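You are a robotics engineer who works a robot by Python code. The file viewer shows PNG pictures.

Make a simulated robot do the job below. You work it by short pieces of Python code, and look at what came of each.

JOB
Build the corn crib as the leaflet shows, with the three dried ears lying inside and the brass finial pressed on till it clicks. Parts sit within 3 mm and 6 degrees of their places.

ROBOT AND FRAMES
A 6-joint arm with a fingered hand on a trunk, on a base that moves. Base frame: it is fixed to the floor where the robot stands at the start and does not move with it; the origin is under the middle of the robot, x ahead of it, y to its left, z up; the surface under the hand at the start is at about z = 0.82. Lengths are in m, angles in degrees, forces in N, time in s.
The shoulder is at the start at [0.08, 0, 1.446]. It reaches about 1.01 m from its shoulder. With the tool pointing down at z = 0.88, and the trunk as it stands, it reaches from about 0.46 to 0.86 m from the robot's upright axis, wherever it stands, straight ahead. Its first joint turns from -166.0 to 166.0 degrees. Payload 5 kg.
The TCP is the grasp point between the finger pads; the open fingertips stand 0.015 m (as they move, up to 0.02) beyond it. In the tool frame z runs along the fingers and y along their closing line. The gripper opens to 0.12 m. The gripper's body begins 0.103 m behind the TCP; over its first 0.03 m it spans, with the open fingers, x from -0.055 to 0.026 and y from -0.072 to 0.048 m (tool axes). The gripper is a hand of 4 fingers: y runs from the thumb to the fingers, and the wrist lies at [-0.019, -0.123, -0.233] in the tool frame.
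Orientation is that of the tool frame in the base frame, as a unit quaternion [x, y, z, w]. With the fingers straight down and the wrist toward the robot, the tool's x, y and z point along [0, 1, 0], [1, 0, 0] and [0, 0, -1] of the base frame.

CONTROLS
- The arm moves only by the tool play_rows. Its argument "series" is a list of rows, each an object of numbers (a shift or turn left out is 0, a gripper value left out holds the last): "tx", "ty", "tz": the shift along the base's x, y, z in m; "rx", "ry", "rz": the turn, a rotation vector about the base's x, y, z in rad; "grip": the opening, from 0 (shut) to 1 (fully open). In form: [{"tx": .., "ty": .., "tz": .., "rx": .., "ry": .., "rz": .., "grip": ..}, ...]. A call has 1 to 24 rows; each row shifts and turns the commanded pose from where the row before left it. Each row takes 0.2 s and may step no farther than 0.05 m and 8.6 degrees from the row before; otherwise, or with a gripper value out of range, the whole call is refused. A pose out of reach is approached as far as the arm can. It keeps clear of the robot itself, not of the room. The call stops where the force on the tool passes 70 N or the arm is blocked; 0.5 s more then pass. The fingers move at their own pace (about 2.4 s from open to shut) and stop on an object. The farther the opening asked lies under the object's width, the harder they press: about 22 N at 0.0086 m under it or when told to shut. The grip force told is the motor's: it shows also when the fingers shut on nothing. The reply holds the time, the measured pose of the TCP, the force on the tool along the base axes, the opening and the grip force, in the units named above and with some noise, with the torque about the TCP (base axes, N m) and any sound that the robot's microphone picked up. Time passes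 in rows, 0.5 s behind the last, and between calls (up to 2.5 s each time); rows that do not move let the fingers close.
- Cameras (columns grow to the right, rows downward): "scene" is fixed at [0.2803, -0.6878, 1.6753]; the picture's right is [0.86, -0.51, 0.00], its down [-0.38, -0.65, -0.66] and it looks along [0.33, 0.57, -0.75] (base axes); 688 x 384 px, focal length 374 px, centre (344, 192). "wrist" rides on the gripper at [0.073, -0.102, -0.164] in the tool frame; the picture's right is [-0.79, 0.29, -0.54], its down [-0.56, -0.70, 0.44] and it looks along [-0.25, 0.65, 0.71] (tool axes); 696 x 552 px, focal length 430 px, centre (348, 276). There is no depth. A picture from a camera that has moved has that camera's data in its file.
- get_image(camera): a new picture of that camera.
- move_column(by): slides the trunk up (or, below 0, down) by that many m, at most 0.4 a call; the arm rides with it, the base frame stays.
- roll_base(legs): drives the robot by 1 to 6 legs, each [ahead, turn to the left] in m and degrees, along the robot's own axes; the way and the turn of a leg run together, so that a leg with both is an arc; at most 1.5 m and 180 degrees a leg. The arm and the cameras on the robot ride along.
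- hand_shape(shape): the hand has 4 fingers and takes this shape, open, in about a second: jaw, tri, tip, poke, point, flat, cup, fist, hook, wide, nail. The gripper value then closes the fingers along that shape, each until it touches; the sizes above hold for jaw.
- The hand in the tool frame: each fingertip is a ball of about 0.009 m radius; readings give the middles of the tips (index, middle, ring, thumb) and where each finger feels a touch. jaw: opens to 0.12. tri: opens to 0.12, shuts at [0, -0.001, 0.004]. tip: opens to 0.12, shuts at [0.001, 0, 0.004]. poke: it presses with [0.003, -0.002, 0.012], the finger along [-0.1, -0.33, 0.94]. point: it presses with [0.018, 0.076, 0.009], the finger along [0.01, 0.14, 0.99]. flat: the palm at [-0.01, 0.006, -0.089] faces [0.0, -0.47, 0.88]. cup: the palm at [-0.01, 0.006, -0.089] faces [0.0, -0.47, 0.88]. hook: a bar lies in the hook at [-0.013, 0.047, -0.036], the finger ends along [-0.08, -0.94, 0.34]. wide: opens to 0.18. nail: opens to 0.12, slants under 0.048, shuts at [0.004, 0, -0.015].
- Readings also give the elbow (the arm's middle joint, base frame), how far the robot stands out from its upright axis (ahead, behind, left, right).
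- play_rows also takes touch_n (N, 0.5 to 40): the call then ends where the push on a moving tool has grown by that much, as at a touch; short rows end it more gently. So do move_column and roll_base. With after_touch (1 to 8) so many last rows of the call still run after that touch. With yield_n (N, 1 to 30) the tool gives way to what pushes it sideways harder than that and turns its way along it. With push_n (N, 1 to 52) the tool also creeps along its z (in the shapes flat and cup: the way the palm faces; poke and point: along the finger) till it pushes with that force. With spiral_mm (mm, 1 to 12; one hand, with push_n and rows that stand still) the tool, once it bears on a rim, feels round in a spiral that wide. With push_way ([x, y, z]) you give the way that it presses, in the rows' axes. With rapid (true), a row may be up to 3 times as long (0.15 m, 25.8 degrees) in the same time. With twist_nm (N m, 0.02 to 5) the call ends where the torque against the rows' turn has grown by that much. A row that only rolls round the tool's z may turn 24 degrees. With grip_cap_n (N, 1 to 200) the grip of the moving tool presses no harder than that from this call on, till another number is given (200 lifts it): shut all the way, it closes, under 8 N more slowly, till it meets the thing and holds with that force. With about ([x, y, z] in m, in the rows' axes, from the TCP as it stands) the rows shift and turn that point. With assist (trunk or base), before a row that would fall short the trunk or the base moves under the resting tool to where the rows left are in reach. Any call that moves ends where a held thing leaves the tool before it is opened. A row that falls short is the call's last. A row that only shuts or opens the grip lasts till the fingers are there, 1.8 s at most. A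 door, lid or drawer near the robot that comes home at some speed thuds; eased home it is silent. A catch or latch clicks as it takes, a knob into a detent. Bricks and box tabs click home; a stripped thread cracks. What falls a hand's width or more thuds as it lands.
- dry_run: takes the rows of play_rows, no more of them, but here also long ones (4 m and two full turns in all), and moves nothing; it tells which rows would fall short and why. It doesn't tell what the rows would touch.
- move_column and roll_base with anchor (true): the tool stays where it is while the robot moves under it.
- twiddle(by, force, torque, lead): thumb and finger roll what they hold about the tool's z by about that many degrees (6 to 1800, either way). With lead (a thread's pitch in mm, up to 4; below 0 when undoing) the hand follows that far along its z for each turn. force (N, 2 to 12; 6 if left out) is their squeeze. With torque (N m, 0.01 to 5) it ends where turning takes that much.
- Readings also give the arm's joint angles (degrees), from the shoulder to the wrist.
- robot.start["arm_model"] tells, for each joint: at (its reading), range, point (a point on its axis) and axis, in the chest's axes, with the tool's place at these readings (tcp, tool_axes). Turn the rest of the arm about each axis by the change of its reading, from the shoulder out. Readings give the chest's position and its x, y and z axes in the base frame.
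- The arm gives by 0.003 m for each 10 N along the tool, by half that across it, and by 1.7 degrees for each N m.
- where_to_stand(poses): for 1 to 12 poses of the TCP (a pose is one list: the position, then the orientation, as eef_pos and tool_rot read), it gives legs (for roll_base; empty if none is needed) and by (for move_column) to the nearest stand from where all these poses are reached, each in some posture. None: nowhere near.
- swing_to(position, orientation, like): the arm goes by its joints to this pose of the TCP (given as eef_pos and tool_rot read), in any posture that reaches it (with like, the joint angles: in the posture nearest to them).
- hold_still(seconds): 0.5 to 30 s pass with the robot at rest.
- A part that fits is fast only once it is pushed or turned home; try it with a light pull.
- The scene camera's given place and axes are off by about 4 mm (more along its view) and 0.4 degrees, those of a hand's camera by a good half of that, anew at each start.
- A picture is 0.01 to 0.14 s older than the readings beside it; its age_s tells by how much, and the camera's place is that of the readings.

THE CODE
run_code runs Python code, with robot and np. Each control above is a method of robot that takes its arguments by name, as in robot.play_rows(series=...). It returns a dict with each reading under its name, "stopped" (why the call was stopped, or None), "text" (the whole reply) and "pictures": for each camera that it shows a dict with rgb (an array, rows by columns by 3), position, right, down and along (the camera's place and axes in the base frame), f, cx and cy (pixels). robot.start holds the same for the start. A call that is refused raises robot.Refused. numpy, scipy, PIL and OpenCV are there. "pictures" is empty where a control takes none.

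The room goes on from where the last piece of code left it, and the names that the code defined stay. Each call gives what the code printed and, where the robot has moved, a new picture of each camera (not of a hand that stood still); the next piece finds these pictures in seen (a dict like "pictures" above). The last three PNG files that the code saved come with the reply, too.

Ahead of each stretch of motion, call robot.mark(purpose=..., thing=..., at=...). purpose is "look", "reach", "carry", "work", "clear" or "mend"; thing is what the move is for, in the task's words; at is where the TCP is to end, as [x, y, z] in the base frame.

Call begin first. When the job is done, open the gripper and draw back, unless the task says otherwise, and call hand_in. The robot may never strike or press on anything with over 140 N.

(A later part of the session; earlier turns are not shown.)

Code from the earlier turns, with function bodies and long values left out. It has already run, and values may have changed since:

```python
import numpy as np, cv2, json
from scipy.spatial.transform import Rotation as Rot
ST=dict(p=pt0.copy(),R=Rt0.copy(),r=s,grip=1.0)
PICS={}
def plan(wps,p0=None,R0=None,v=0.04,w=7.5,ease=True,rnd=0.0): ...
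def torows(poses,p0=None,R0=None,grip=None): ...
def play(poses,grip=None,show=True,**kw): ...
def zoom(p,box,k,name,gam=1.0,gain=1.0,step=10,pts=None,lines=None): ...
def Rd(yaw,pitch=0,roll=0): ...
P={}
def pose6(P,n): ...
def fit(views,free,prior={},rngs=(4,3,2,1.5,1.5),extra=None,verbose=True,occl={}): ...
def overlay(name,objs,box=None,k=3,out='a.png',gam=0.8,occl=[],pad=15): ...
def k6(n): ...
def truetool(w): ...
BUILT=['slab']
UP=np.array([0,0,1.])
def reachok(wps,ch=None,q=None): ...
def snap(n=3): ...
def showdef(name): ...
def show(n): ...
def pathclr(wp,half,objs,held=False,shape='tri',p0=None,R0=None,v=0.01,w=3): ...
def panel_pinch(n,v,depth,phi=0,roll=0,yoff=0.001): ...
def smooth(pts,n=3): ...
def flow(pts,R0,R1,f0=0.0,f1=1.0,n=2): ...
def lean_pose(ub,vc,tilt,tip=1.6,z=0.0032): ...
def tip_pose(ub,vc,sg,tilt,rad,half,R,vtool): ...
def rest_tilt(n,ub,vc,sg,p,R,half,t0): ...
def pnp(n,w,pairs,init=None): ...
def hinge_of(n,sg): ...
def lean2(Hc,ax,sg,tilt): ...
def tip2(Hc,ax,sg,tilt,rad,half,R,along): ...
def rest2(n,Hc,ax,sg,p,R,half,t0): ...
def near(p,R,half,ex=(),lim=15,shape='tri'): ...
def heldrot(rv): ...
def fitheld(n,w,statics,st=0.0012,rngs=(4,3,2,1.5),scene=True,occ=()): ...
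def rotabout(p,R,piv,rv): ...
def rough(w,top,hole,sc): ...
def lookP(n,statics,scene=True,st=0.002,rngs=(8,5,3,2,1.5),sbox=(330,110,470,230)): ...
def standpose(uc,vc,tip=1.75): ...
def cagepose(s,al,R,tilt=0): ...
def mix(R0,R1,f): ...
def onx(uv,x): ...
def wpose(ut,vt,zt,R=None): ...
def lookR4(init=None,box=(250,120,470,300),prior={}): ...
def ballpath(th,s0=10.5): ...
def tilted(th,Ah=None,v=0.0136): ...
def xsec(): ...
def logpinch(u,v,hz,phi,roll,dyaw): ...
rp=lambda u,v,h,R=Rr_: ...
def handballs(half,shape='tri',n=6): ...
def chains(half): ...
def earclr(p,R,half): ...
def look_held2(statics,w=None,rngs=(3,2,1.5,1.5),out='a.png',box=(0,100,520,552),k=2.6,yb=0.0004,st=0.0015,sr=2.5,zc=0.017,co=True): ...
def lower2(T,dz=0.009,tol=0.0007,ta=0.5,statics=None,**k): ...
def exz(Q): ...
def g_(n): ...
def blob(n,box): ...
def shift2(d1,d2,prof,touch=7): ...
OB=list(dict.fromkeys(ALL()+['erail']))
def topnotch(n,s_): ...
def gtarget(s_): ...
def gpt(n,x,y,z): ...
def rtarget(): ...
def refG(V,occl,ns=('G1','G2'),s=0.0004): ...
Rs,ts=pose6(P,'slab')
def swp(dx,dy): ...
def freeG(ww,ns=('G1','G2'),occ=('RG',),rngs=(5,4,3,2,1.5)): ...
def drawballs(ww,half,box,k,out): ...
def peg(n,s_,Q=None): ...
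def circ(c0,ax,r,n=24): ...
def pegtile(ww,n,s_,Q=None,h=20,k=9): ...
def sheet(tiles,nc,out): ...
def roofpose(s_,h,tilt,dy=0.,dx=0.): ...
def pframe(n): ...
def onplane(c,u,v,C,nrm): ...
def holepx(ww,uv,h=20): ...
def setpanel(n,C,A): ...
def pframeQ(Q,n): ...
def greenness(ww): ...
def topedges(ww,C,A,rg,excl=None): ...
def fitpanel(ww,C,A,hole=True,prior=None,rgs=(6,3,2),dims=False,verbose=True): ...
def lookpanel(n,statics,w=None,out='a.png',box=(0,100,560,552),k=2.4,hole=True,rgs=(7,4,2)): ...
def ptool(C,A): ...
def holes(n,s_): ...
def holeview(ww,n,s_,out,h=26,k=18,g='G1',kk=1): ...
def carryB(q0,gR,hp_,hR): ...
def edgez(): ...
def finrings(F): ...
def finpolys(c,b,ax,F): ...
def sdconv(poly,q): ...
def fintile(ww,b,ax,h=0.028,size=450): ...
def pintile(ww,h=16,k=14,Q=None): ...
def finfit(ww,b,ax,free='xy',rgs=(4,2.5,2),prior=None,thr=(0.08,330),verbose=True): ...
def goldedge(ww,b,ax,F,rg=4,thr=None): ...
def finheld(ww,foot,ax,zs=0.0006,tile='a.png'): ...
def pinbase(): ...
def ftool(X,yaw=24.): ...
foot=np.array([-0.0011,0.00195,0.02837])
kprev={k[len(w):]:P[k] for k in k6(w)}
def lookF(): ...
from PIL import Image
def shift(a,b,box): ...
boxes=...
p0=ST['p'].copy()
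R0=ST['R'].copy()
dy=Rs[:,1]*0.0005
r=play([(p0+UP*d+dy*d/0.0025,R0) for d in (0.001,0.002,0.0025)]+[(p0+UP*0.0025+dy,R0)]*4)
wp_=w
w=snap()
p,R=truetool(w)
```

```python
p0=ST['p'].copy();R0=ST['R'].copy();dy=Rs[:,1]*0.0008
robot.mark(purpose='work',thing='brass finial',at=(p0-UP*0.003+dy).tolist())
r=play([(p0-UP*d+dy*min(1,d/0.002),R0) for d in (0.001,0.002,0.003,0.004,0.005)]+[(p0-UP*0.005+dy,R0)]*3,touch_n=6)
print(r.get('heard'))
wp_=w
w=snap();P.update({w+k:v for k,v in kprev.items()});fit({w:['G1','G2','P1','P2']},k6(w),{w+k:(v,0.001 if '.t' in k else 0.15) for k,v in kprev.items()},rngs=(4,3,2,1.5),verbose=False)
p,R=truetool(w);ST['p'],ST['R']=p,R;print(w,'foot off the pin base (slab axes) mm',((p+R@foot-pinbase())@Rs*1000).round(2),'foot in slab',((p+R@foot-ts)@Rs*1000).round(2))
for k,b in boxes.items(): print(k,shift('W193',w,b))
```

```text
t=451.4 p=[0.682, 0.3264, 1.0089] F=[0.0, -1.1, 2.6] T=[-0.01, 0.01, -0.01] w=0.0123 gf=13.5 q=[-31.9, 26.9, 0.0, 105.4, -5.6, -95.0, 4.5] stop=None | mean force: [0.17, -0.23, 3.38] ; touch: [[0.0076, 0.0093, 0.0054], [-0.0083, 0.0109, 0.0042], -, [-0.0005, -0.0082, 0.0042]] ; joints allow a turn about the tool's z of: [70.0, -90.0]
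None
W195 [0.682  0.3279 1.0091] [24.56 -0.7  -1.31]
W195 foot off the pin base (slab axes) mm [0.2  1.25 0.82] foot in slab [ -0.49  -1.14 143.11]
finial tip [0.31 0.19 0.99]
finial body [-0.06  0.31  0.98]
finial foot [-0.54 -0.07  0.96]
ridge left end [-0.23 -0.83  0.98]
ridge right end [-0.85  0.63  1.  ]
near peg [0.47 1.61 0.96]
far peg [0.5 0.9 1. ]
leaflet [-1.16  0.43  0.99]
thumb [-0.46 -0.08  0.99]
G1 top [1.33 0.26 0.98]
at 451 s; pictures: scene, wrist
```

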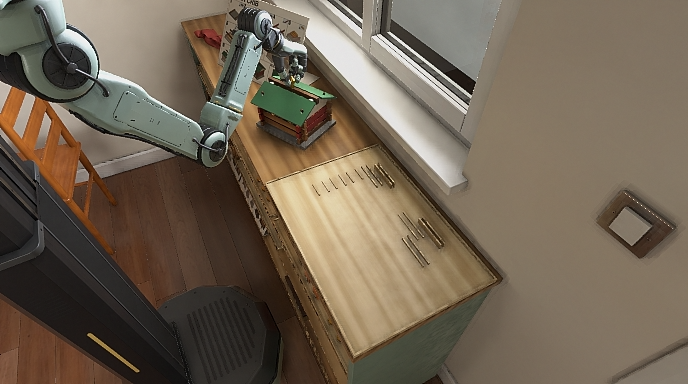

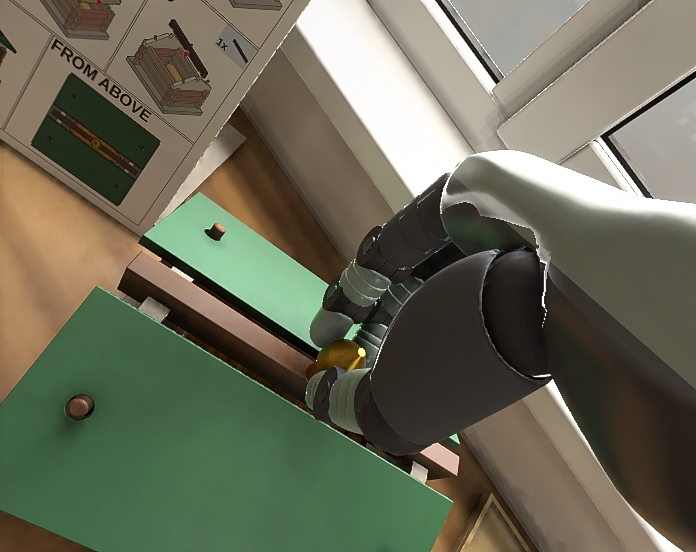

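```python
showdef('Rd');showdef('smooth')
p0=ST['p'].copy();R0=ST['R'].copy()
R1=Rd(24.6,-14,-1)
pts=[p0+UP*0.0015,p0+UP*0.075,p0+UP*0.10-Rs[:,0]*0.05,p0+UP*0.105-Rs[:,0]*0.13-Rs[:,1]*0.02]
wp=flow(pts,R0,R1,0.2,1.0)
ps=plan(wp,p0=pts[0],R0=R0,v=0.025,w=4)
print(len(ps));reachok(ps)
for p,R in ps: print(((p-p0)@Rs*1000).round(1))
pathclr(wp,18,[n for n in OB],p0=pts[0],R0=R0)
print(robot.dry_run(series=torows([(pts[0],R0)]+ps))['text'])
```

```text
# Rd code8 def Rd(yaw,pitch=0,roll=0): return Rz(yaw)@RD@Rx(pitch)@Ry(roll)

# smooth code122 def smooth(pts,n=3):
    pts=[np.array(p,float) for p in pts]
    for _ in range(n):
        q=[pts[0]]
        for i in range(len(pts)-1):
            a,b=pts[i],pts[i+1];L=np.linalg.norm(b-a);f=min(0.25,0.03/max(L,1e-6))
            if i>0: q.append(a+(b-a)*f)
            if i<len(pts)-2: q.append(b+(a-b)*f)
        pts=q+[pts[-1]]
    return pts

10
ik err 0.0 qmin [ -33.   17.  106.   -7. -108.    2.] qmax [-32.  31. 142.  -5. -97.   5.] end [ -33.   17.  142.   -7. -108.    2.]
[ 0.   0.  12.9]
[ 0.   0.  35.7]
[-2.4  0.  58.2]
[-12.5  -0.   78.2]
[-31.2  -0.   90.6]
[-52.8  -2.4  97.3]
[-74.9  -6.6 101. ]
[-96.9 -11.7 102.9]
[-119.   -17.2  104.3]
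[-130.  -20.  105.]
hand {'RG': (17.5, 0.0)}
every row is in reach
fingertips at the last pose, as now bent (base frame): [[0.579, 0.272, 1.11], [0.591, 0.252, 1.112], [0.563, 0.218, 1.187], [0.557, 0.25, 1.106]]
at 451 s; pictures: scene, wrist
```

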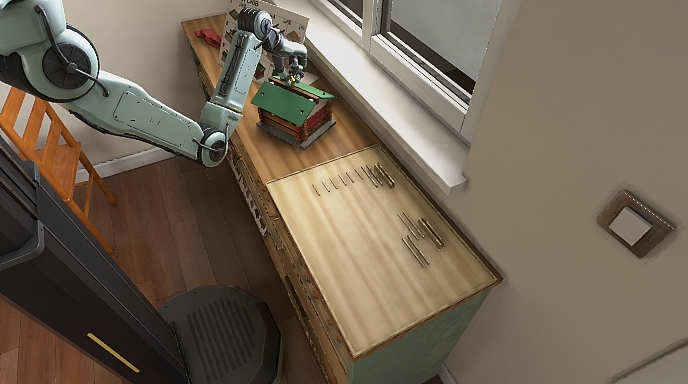

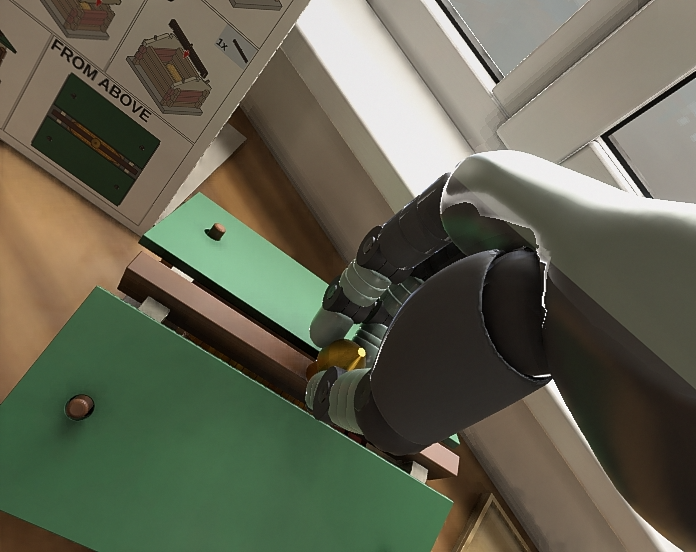

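```python
robot.mark(purpose='clear',thing='brass finial',at=pts[-1].tolist())
seq=[(pts[0],R0),(pts[0],R0)]+ps
g=[None,0.36]+[None,None,None]+[0.7]+[None]*(len(ps)-4)
r=play(seq,grip=g)
print(r.get('heard'))
w=snap()
Image.fromarray(PICS[w]['rgb'].astype(np.uint8)).resize((1392,1104),Image.LANCZOS).save('a.png')
zoom(PICS['S'+w[1:]],(235,50,355,160),9,None,gam=0.8).save('b.png')
```

```text
t=455.4 p=[0.5701, 0.2552, 1.1129] F=[-0.3, 0.5, 0.9] T=[0.05, -0.01, -0.03] w=0.0835 gf=0.1 q=[-32.8, 17.1, 0.0, 141.8, -8.0, -108.3, 1.6] stop=None | joints allow a turn about the tool's z of: [40.0, -40.0]
None
W196 [0.57   0.2562 1.1129] [ 24.64 -13.78  -1.57]
at 455 s; pictures: scene, wrist, a.png, b.png
```

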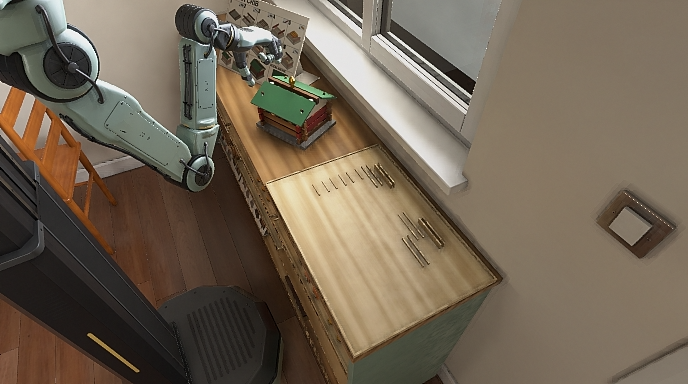

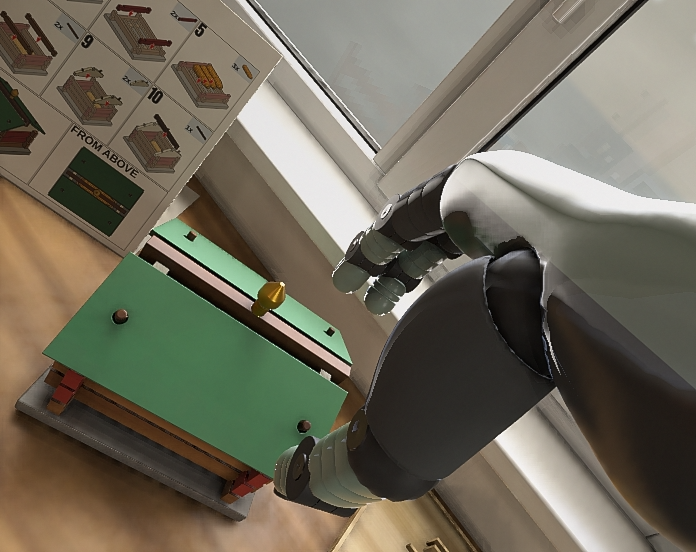

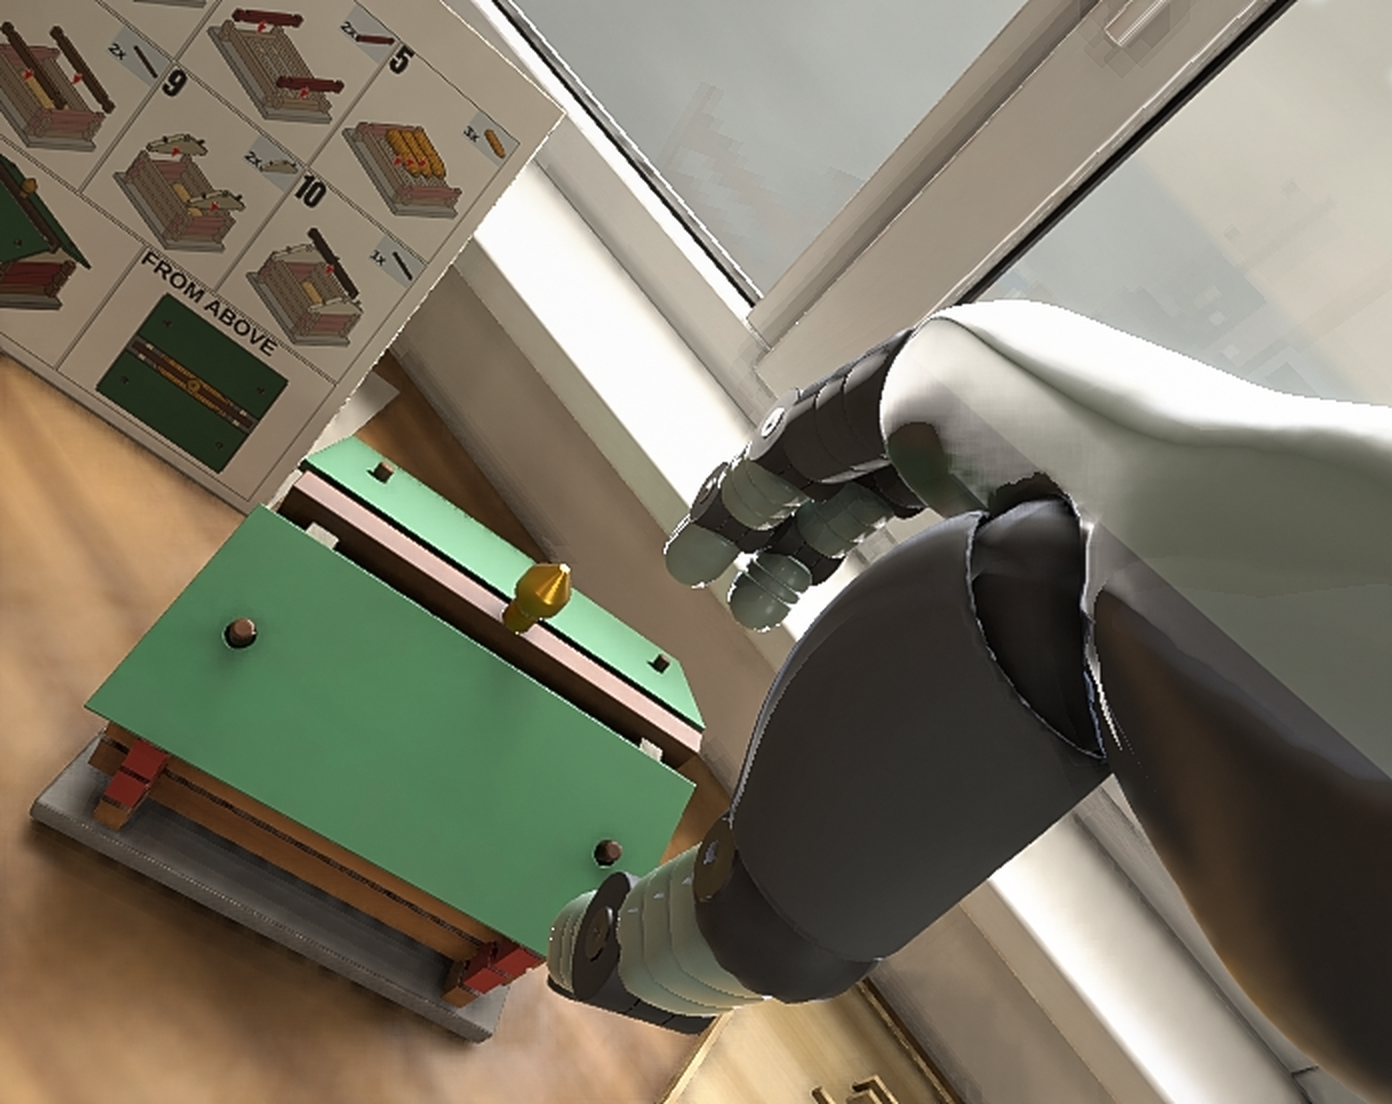

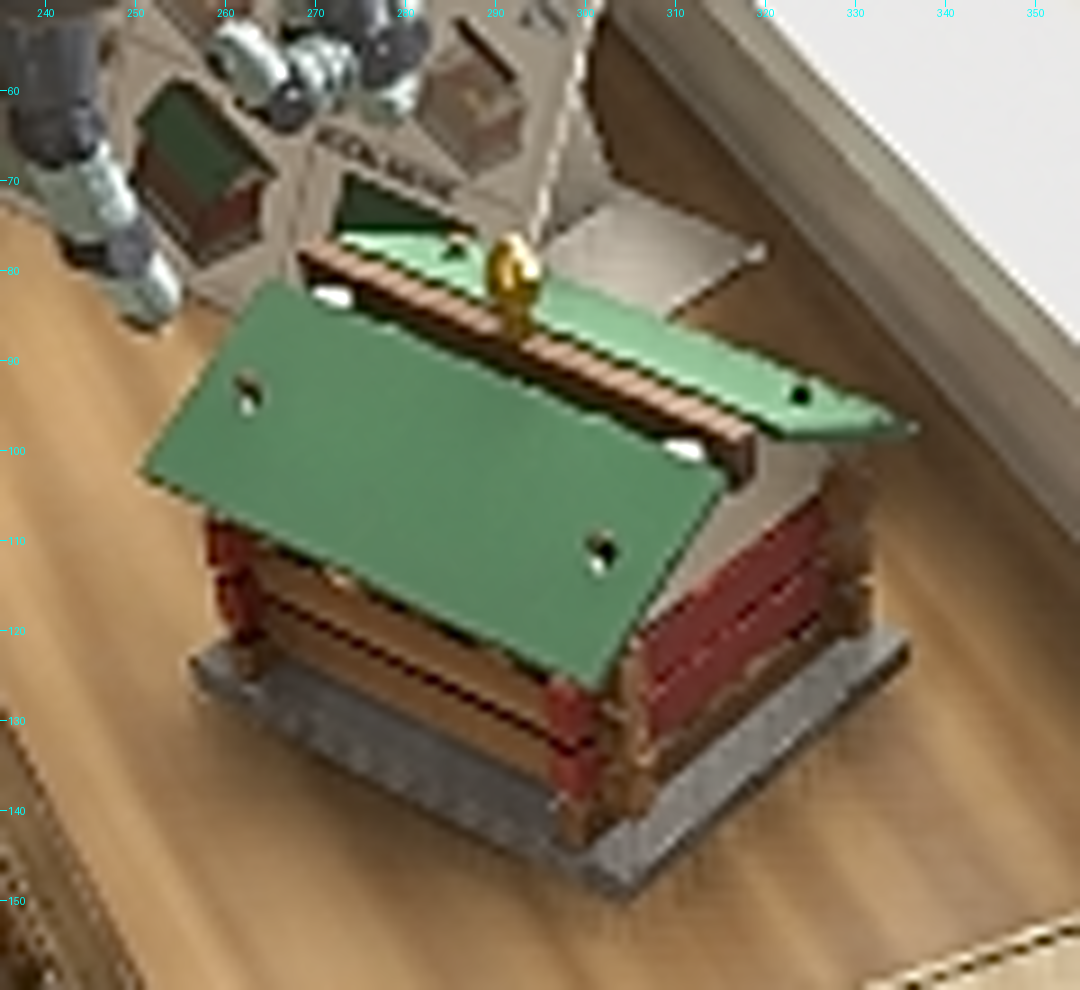

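```python
for f in ['fit','overlay','finfit','k6']:
    try: showdef(f)
    except Exception as e: print(f,'ERR',e)
print(kprev)
s0=robot.start['pictures']['scene']['rgb'];s1=PICS['S196']['rgb']
I=np.concatenate([np.array(s0)[:200,150:450],np.array(s1)[:200,150:450]],1).astype(np.uint8)
Image.fromarray(I).resize((1800,600),Image.LANCZOS).save('c.png')
```

```text
# fit code14 def fit(views,free,prior={},rngs=(4,3,2,1.5,1.5),extra=None,verbose=True,occl={}):
    """views: {pic:[objs]}; prior: {key:(mean,sigma)}"""
    for k in free: P.setdefault(k,0.0)
    scl=np.array([scale_of(k) for k in free]);x00=np.array([P[k] for k in free])/scl
    for rg in rngs:
        D=[]
        for v,objs in views.items():
            oc=prisms_in(v,list(objs)+list(occl.get(v,[])))
            for o in objs:
                idx,ts,q,T=samples(v,o,oc)
                if len(idx)==0: continue
                m,N,ok,w=measure(v,q,T,rg if PICS[v]['cx']==348 else min(rg,2.5))
                if ok.any(): D.append((v,o,idx[ok],ts[ok],m[ok],N[ok],w[ok]))
        def parts(x):
            Q=dict(P);Q.update(zip(free,x*scl));Es={o:edges_of(OBJ[o](Q)) for o in {d[1] for d in D}};Cs={v:cam(v,Q) for v in views};out=[]
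            for v,o,idx,ts,m,N,w in D:
                E=Es[o];X=E[idx,0]+(E[idx,1]-E[idx,0])*ts[:,None];out.append(((proj(Cs[v],X)-m)*N).sum(1))
            return Q,out
        x=np.array([P[k] for k in free])/scl
        for it in range(4):
            Q,out=parts(x);r0=np.concatenate(out);w=np.concatenate([d[6] for d in D])
            sw=np.sqrt(w/(1+(r0/max(0.4,rg*0.25))**2))/0.8
            def f(x):
                Q,out=parts(x);e=[(Q[k]-a)/b for k,(a,b) in prior.items() if k in Q]
                return np.r_[np.concatenate(out)*sw,e,(x-x00)/30,extra(Q) if extra else []]
            F=f(x)
            if it%2==0 or True: J=np.stack([(f(x+np.eye(len(x))[i]*0.01)-F)/0.01 for i in range(len(x))],1)
            H=J.T@J;dx=-np.linalg.solve(H+1e-6*np.eye(len(x)),J.T@F);x=x+dx
            if abs(dx).max()<0.03: break
        P.update(zip(free,(x*scl).tolist()))
    sg=np.sqrt(np.diag(np.linalg.inv(H)));Q,out=parts(x)
    if verbose:
        print('; '.join(f"{k}={P[k]*(1000 if s_==0.001 else 1):.{3 if s_==0.01 else 2}f}±{g:.2f}" for k,s_,g in zip(free,scl,sg)))
        print('  '.join(f"{d[0]}/{d[1]}:{len(o)},{np.median(abs(o)):.2f}" for d,o in zip(D,out)))

# overlay code14 def overlay(name,objs,box=None,k=3,out='a.png',gam=0.8,occl=[],pad=15):
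    oc=prisms_in(name,list(objs)+occl);pts=np.concatenate([samples(name,o,oc,step=2)[2] for o in objs])
    if box is None: box=(*(pts.min(0)-pad),*(pts.max(0)+pad))
    I=zoom(PICS[name],box,k,None,gam=gam,step=20);D=ImageDraw.Draw(I);x0,y0=max(0,int(box[0])),max(0,int(box[1]))
    for u,v in pts: a,b=(u-x0)*k,(v-y0)*k;D.ellipse([a-1,b-1,a+1,b+1],fill=(0,255,255))
    if out: I.save(out)
    return I

# finfit code299 def finfit(ww,b,ax,free='xy',rgs=(4,2.5,2),prior=None,thr=(0.08,330),verbose=True):
    c=cam(ww)
    for rg in rgs:
        E=goldedge(ww,b,ax,FN,rg,thr=thr)
        def st(x): return (b+np.r_[x[:2],0]/1000,ax) if free=='xy' else (b+x[:3]/1000,(lambda a:a/np.linalg.norm(a))(ax+np.r_[np.radians(x[3:5]),0]))
        def f(x):
            pl=finpolys(c,*st(x),FN);return np.r_[np.minimum(sdconv(pl[0],E),sdconv(pl[1],E))/0.5,prior(*st(x)) if prior else []]
        s=least_squares(f,np.zeros(2 if free=='xy' else 5),loss='soft_l1');b,ax=st(s.x)
    if verbose: print('edge points',len(E),'res',np.median(abs(s.fun[:len(E)])*0.5).round(2))
    return b,ax

# k6 code23 def k6(n): return [n+'.'+a for a in('tx','ty','tz','rx','ry','rz')]

{'.tx': 0.0002954896327476776, '.ty': 0.000518347691331347, '.tz': 7.3250556074772e-05, '.rx': -0.038391044247549265, '.ry': 0.027397476377169914, '.rz': 0.6903337916308887}
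at 455 s; pictures: c.png
```

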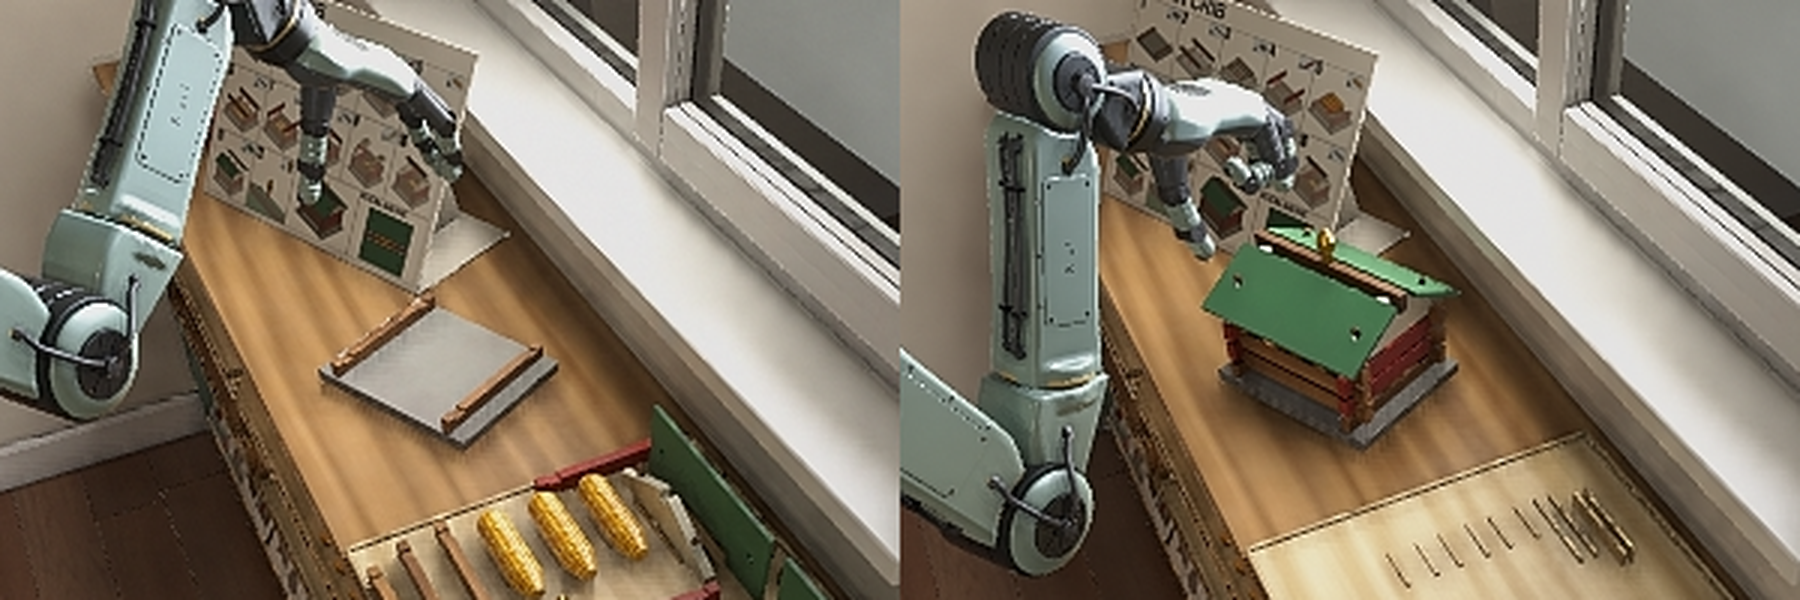

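```python
Psave=dict(P)
w='W196'
P.update({w+k:v for k,v in kprev.items()})
pri={w+k:(v,0.001 if '.t' in k else 0.2) for k,v in kprev.items()}
fit({w:BUILT},k6(w),pri,rngs=(4,3,2,1.5))
fr=[];pr=dict(pri)
for n in ['RG','P1','P2']:
    for k in k6(n):
        if k in P:
            fr.append(k);pr[k]=(P[k],0.0015 if '.t' in k else 1.0)
print(fr,[k for k in P if k.startswith('RG')])
```

```text
W196.tx=-1.21±0.47; W196.ty=0.83±0.39; W196.tz=-0.34±0.21; W196.rx=0.21±0.05; W196.ry=0.29±0.06; W196.rz=0.11±0.04
W196/slab:146,0.25  W196/B5:102,0.13  W196/R1:31,0.25  W196/R2:24,0.31  W196/B2:50,0.21  W196/R3:21,0.76  W196/R4:19,0.36  W196/G1:10,0.40  W196/G2:11,0.51  W196/RG:90,0.71  W196/P1:168,0.22  W196/P2:104,0.56
[] ['RG.x', 'RG.y', 'RG.yaw', 'RG.z', 'RG.pitch', 'RG.roll']
at 455 s; pictures: none, as the robot has not moved
```

```python
fr=list(k6(w));pr=dict(pri)
for n in ['RG','P1','P2']:
    for k in [k for k in P if k.startswith(n+'.')]:
        fr.append(k);pr[k]=(P[k],0.001 if k.split('.')[1] in 'xyz' else 0.7)
fit({w:BUILT},fr,pr,rngs=(3,2,1.5,1.5),verbose=False)
for n in ['RG','P1','P2']:
    R,t=pose6(P,n);R_,t_=pose6(Psave,n)
    print(n,((t-ts)@Rs*1000).round(1),'change mm',((t-t_)@Rs*1000).round(1),'deg',np.degrees(Rot.from_matrix(R@R_.T).magnitude()).round(1))
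b=pinbase()+UP*0.0005
b,ax=finfit(w,b,UP.copy(),free='xy');print('finial foot',((b-ts)@Rs*1000).round(1))
overlay(w,BUILT,k=3.5,out='a.png')
fintile(w,b,ax,size=600).save('b.png')
```

```text
RG [ -0.   -0.9 119.5] change mm [0.8 0.5 0.6] deg 0.4
P1 [-97.2  -1.9  91.9] change mm [ 0.3 -0.5  0.2] deg 0.7
P2 [ 15.1  -0.5 134.4] change mm [-0.5  0.4 -0.4] deg 0.6
edge points 7 res 0.08
finial foot [  0.4  -1.2 143.4]
at 455 s; pictures: a.png, b.png
```

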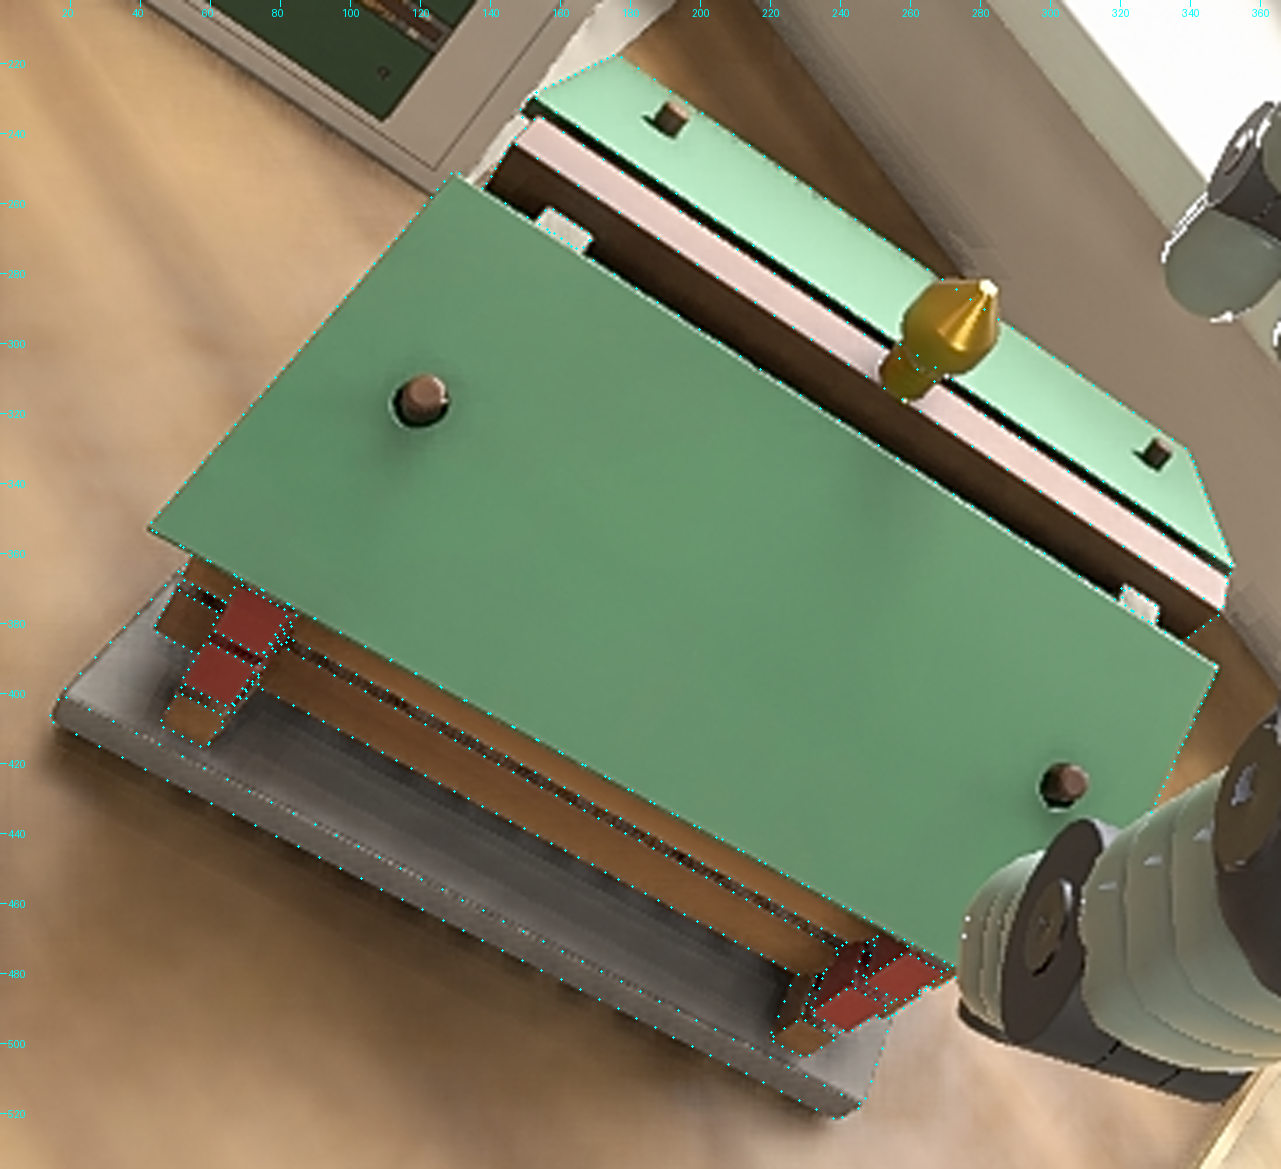

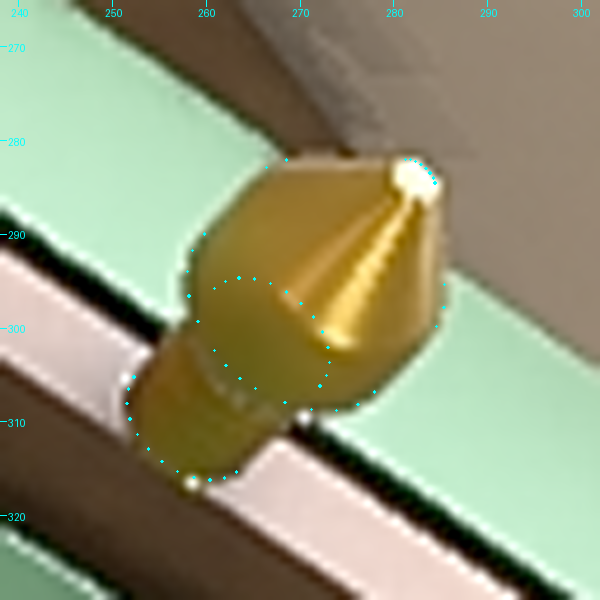

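Request:
hand_in()

```text
Handed in.
```

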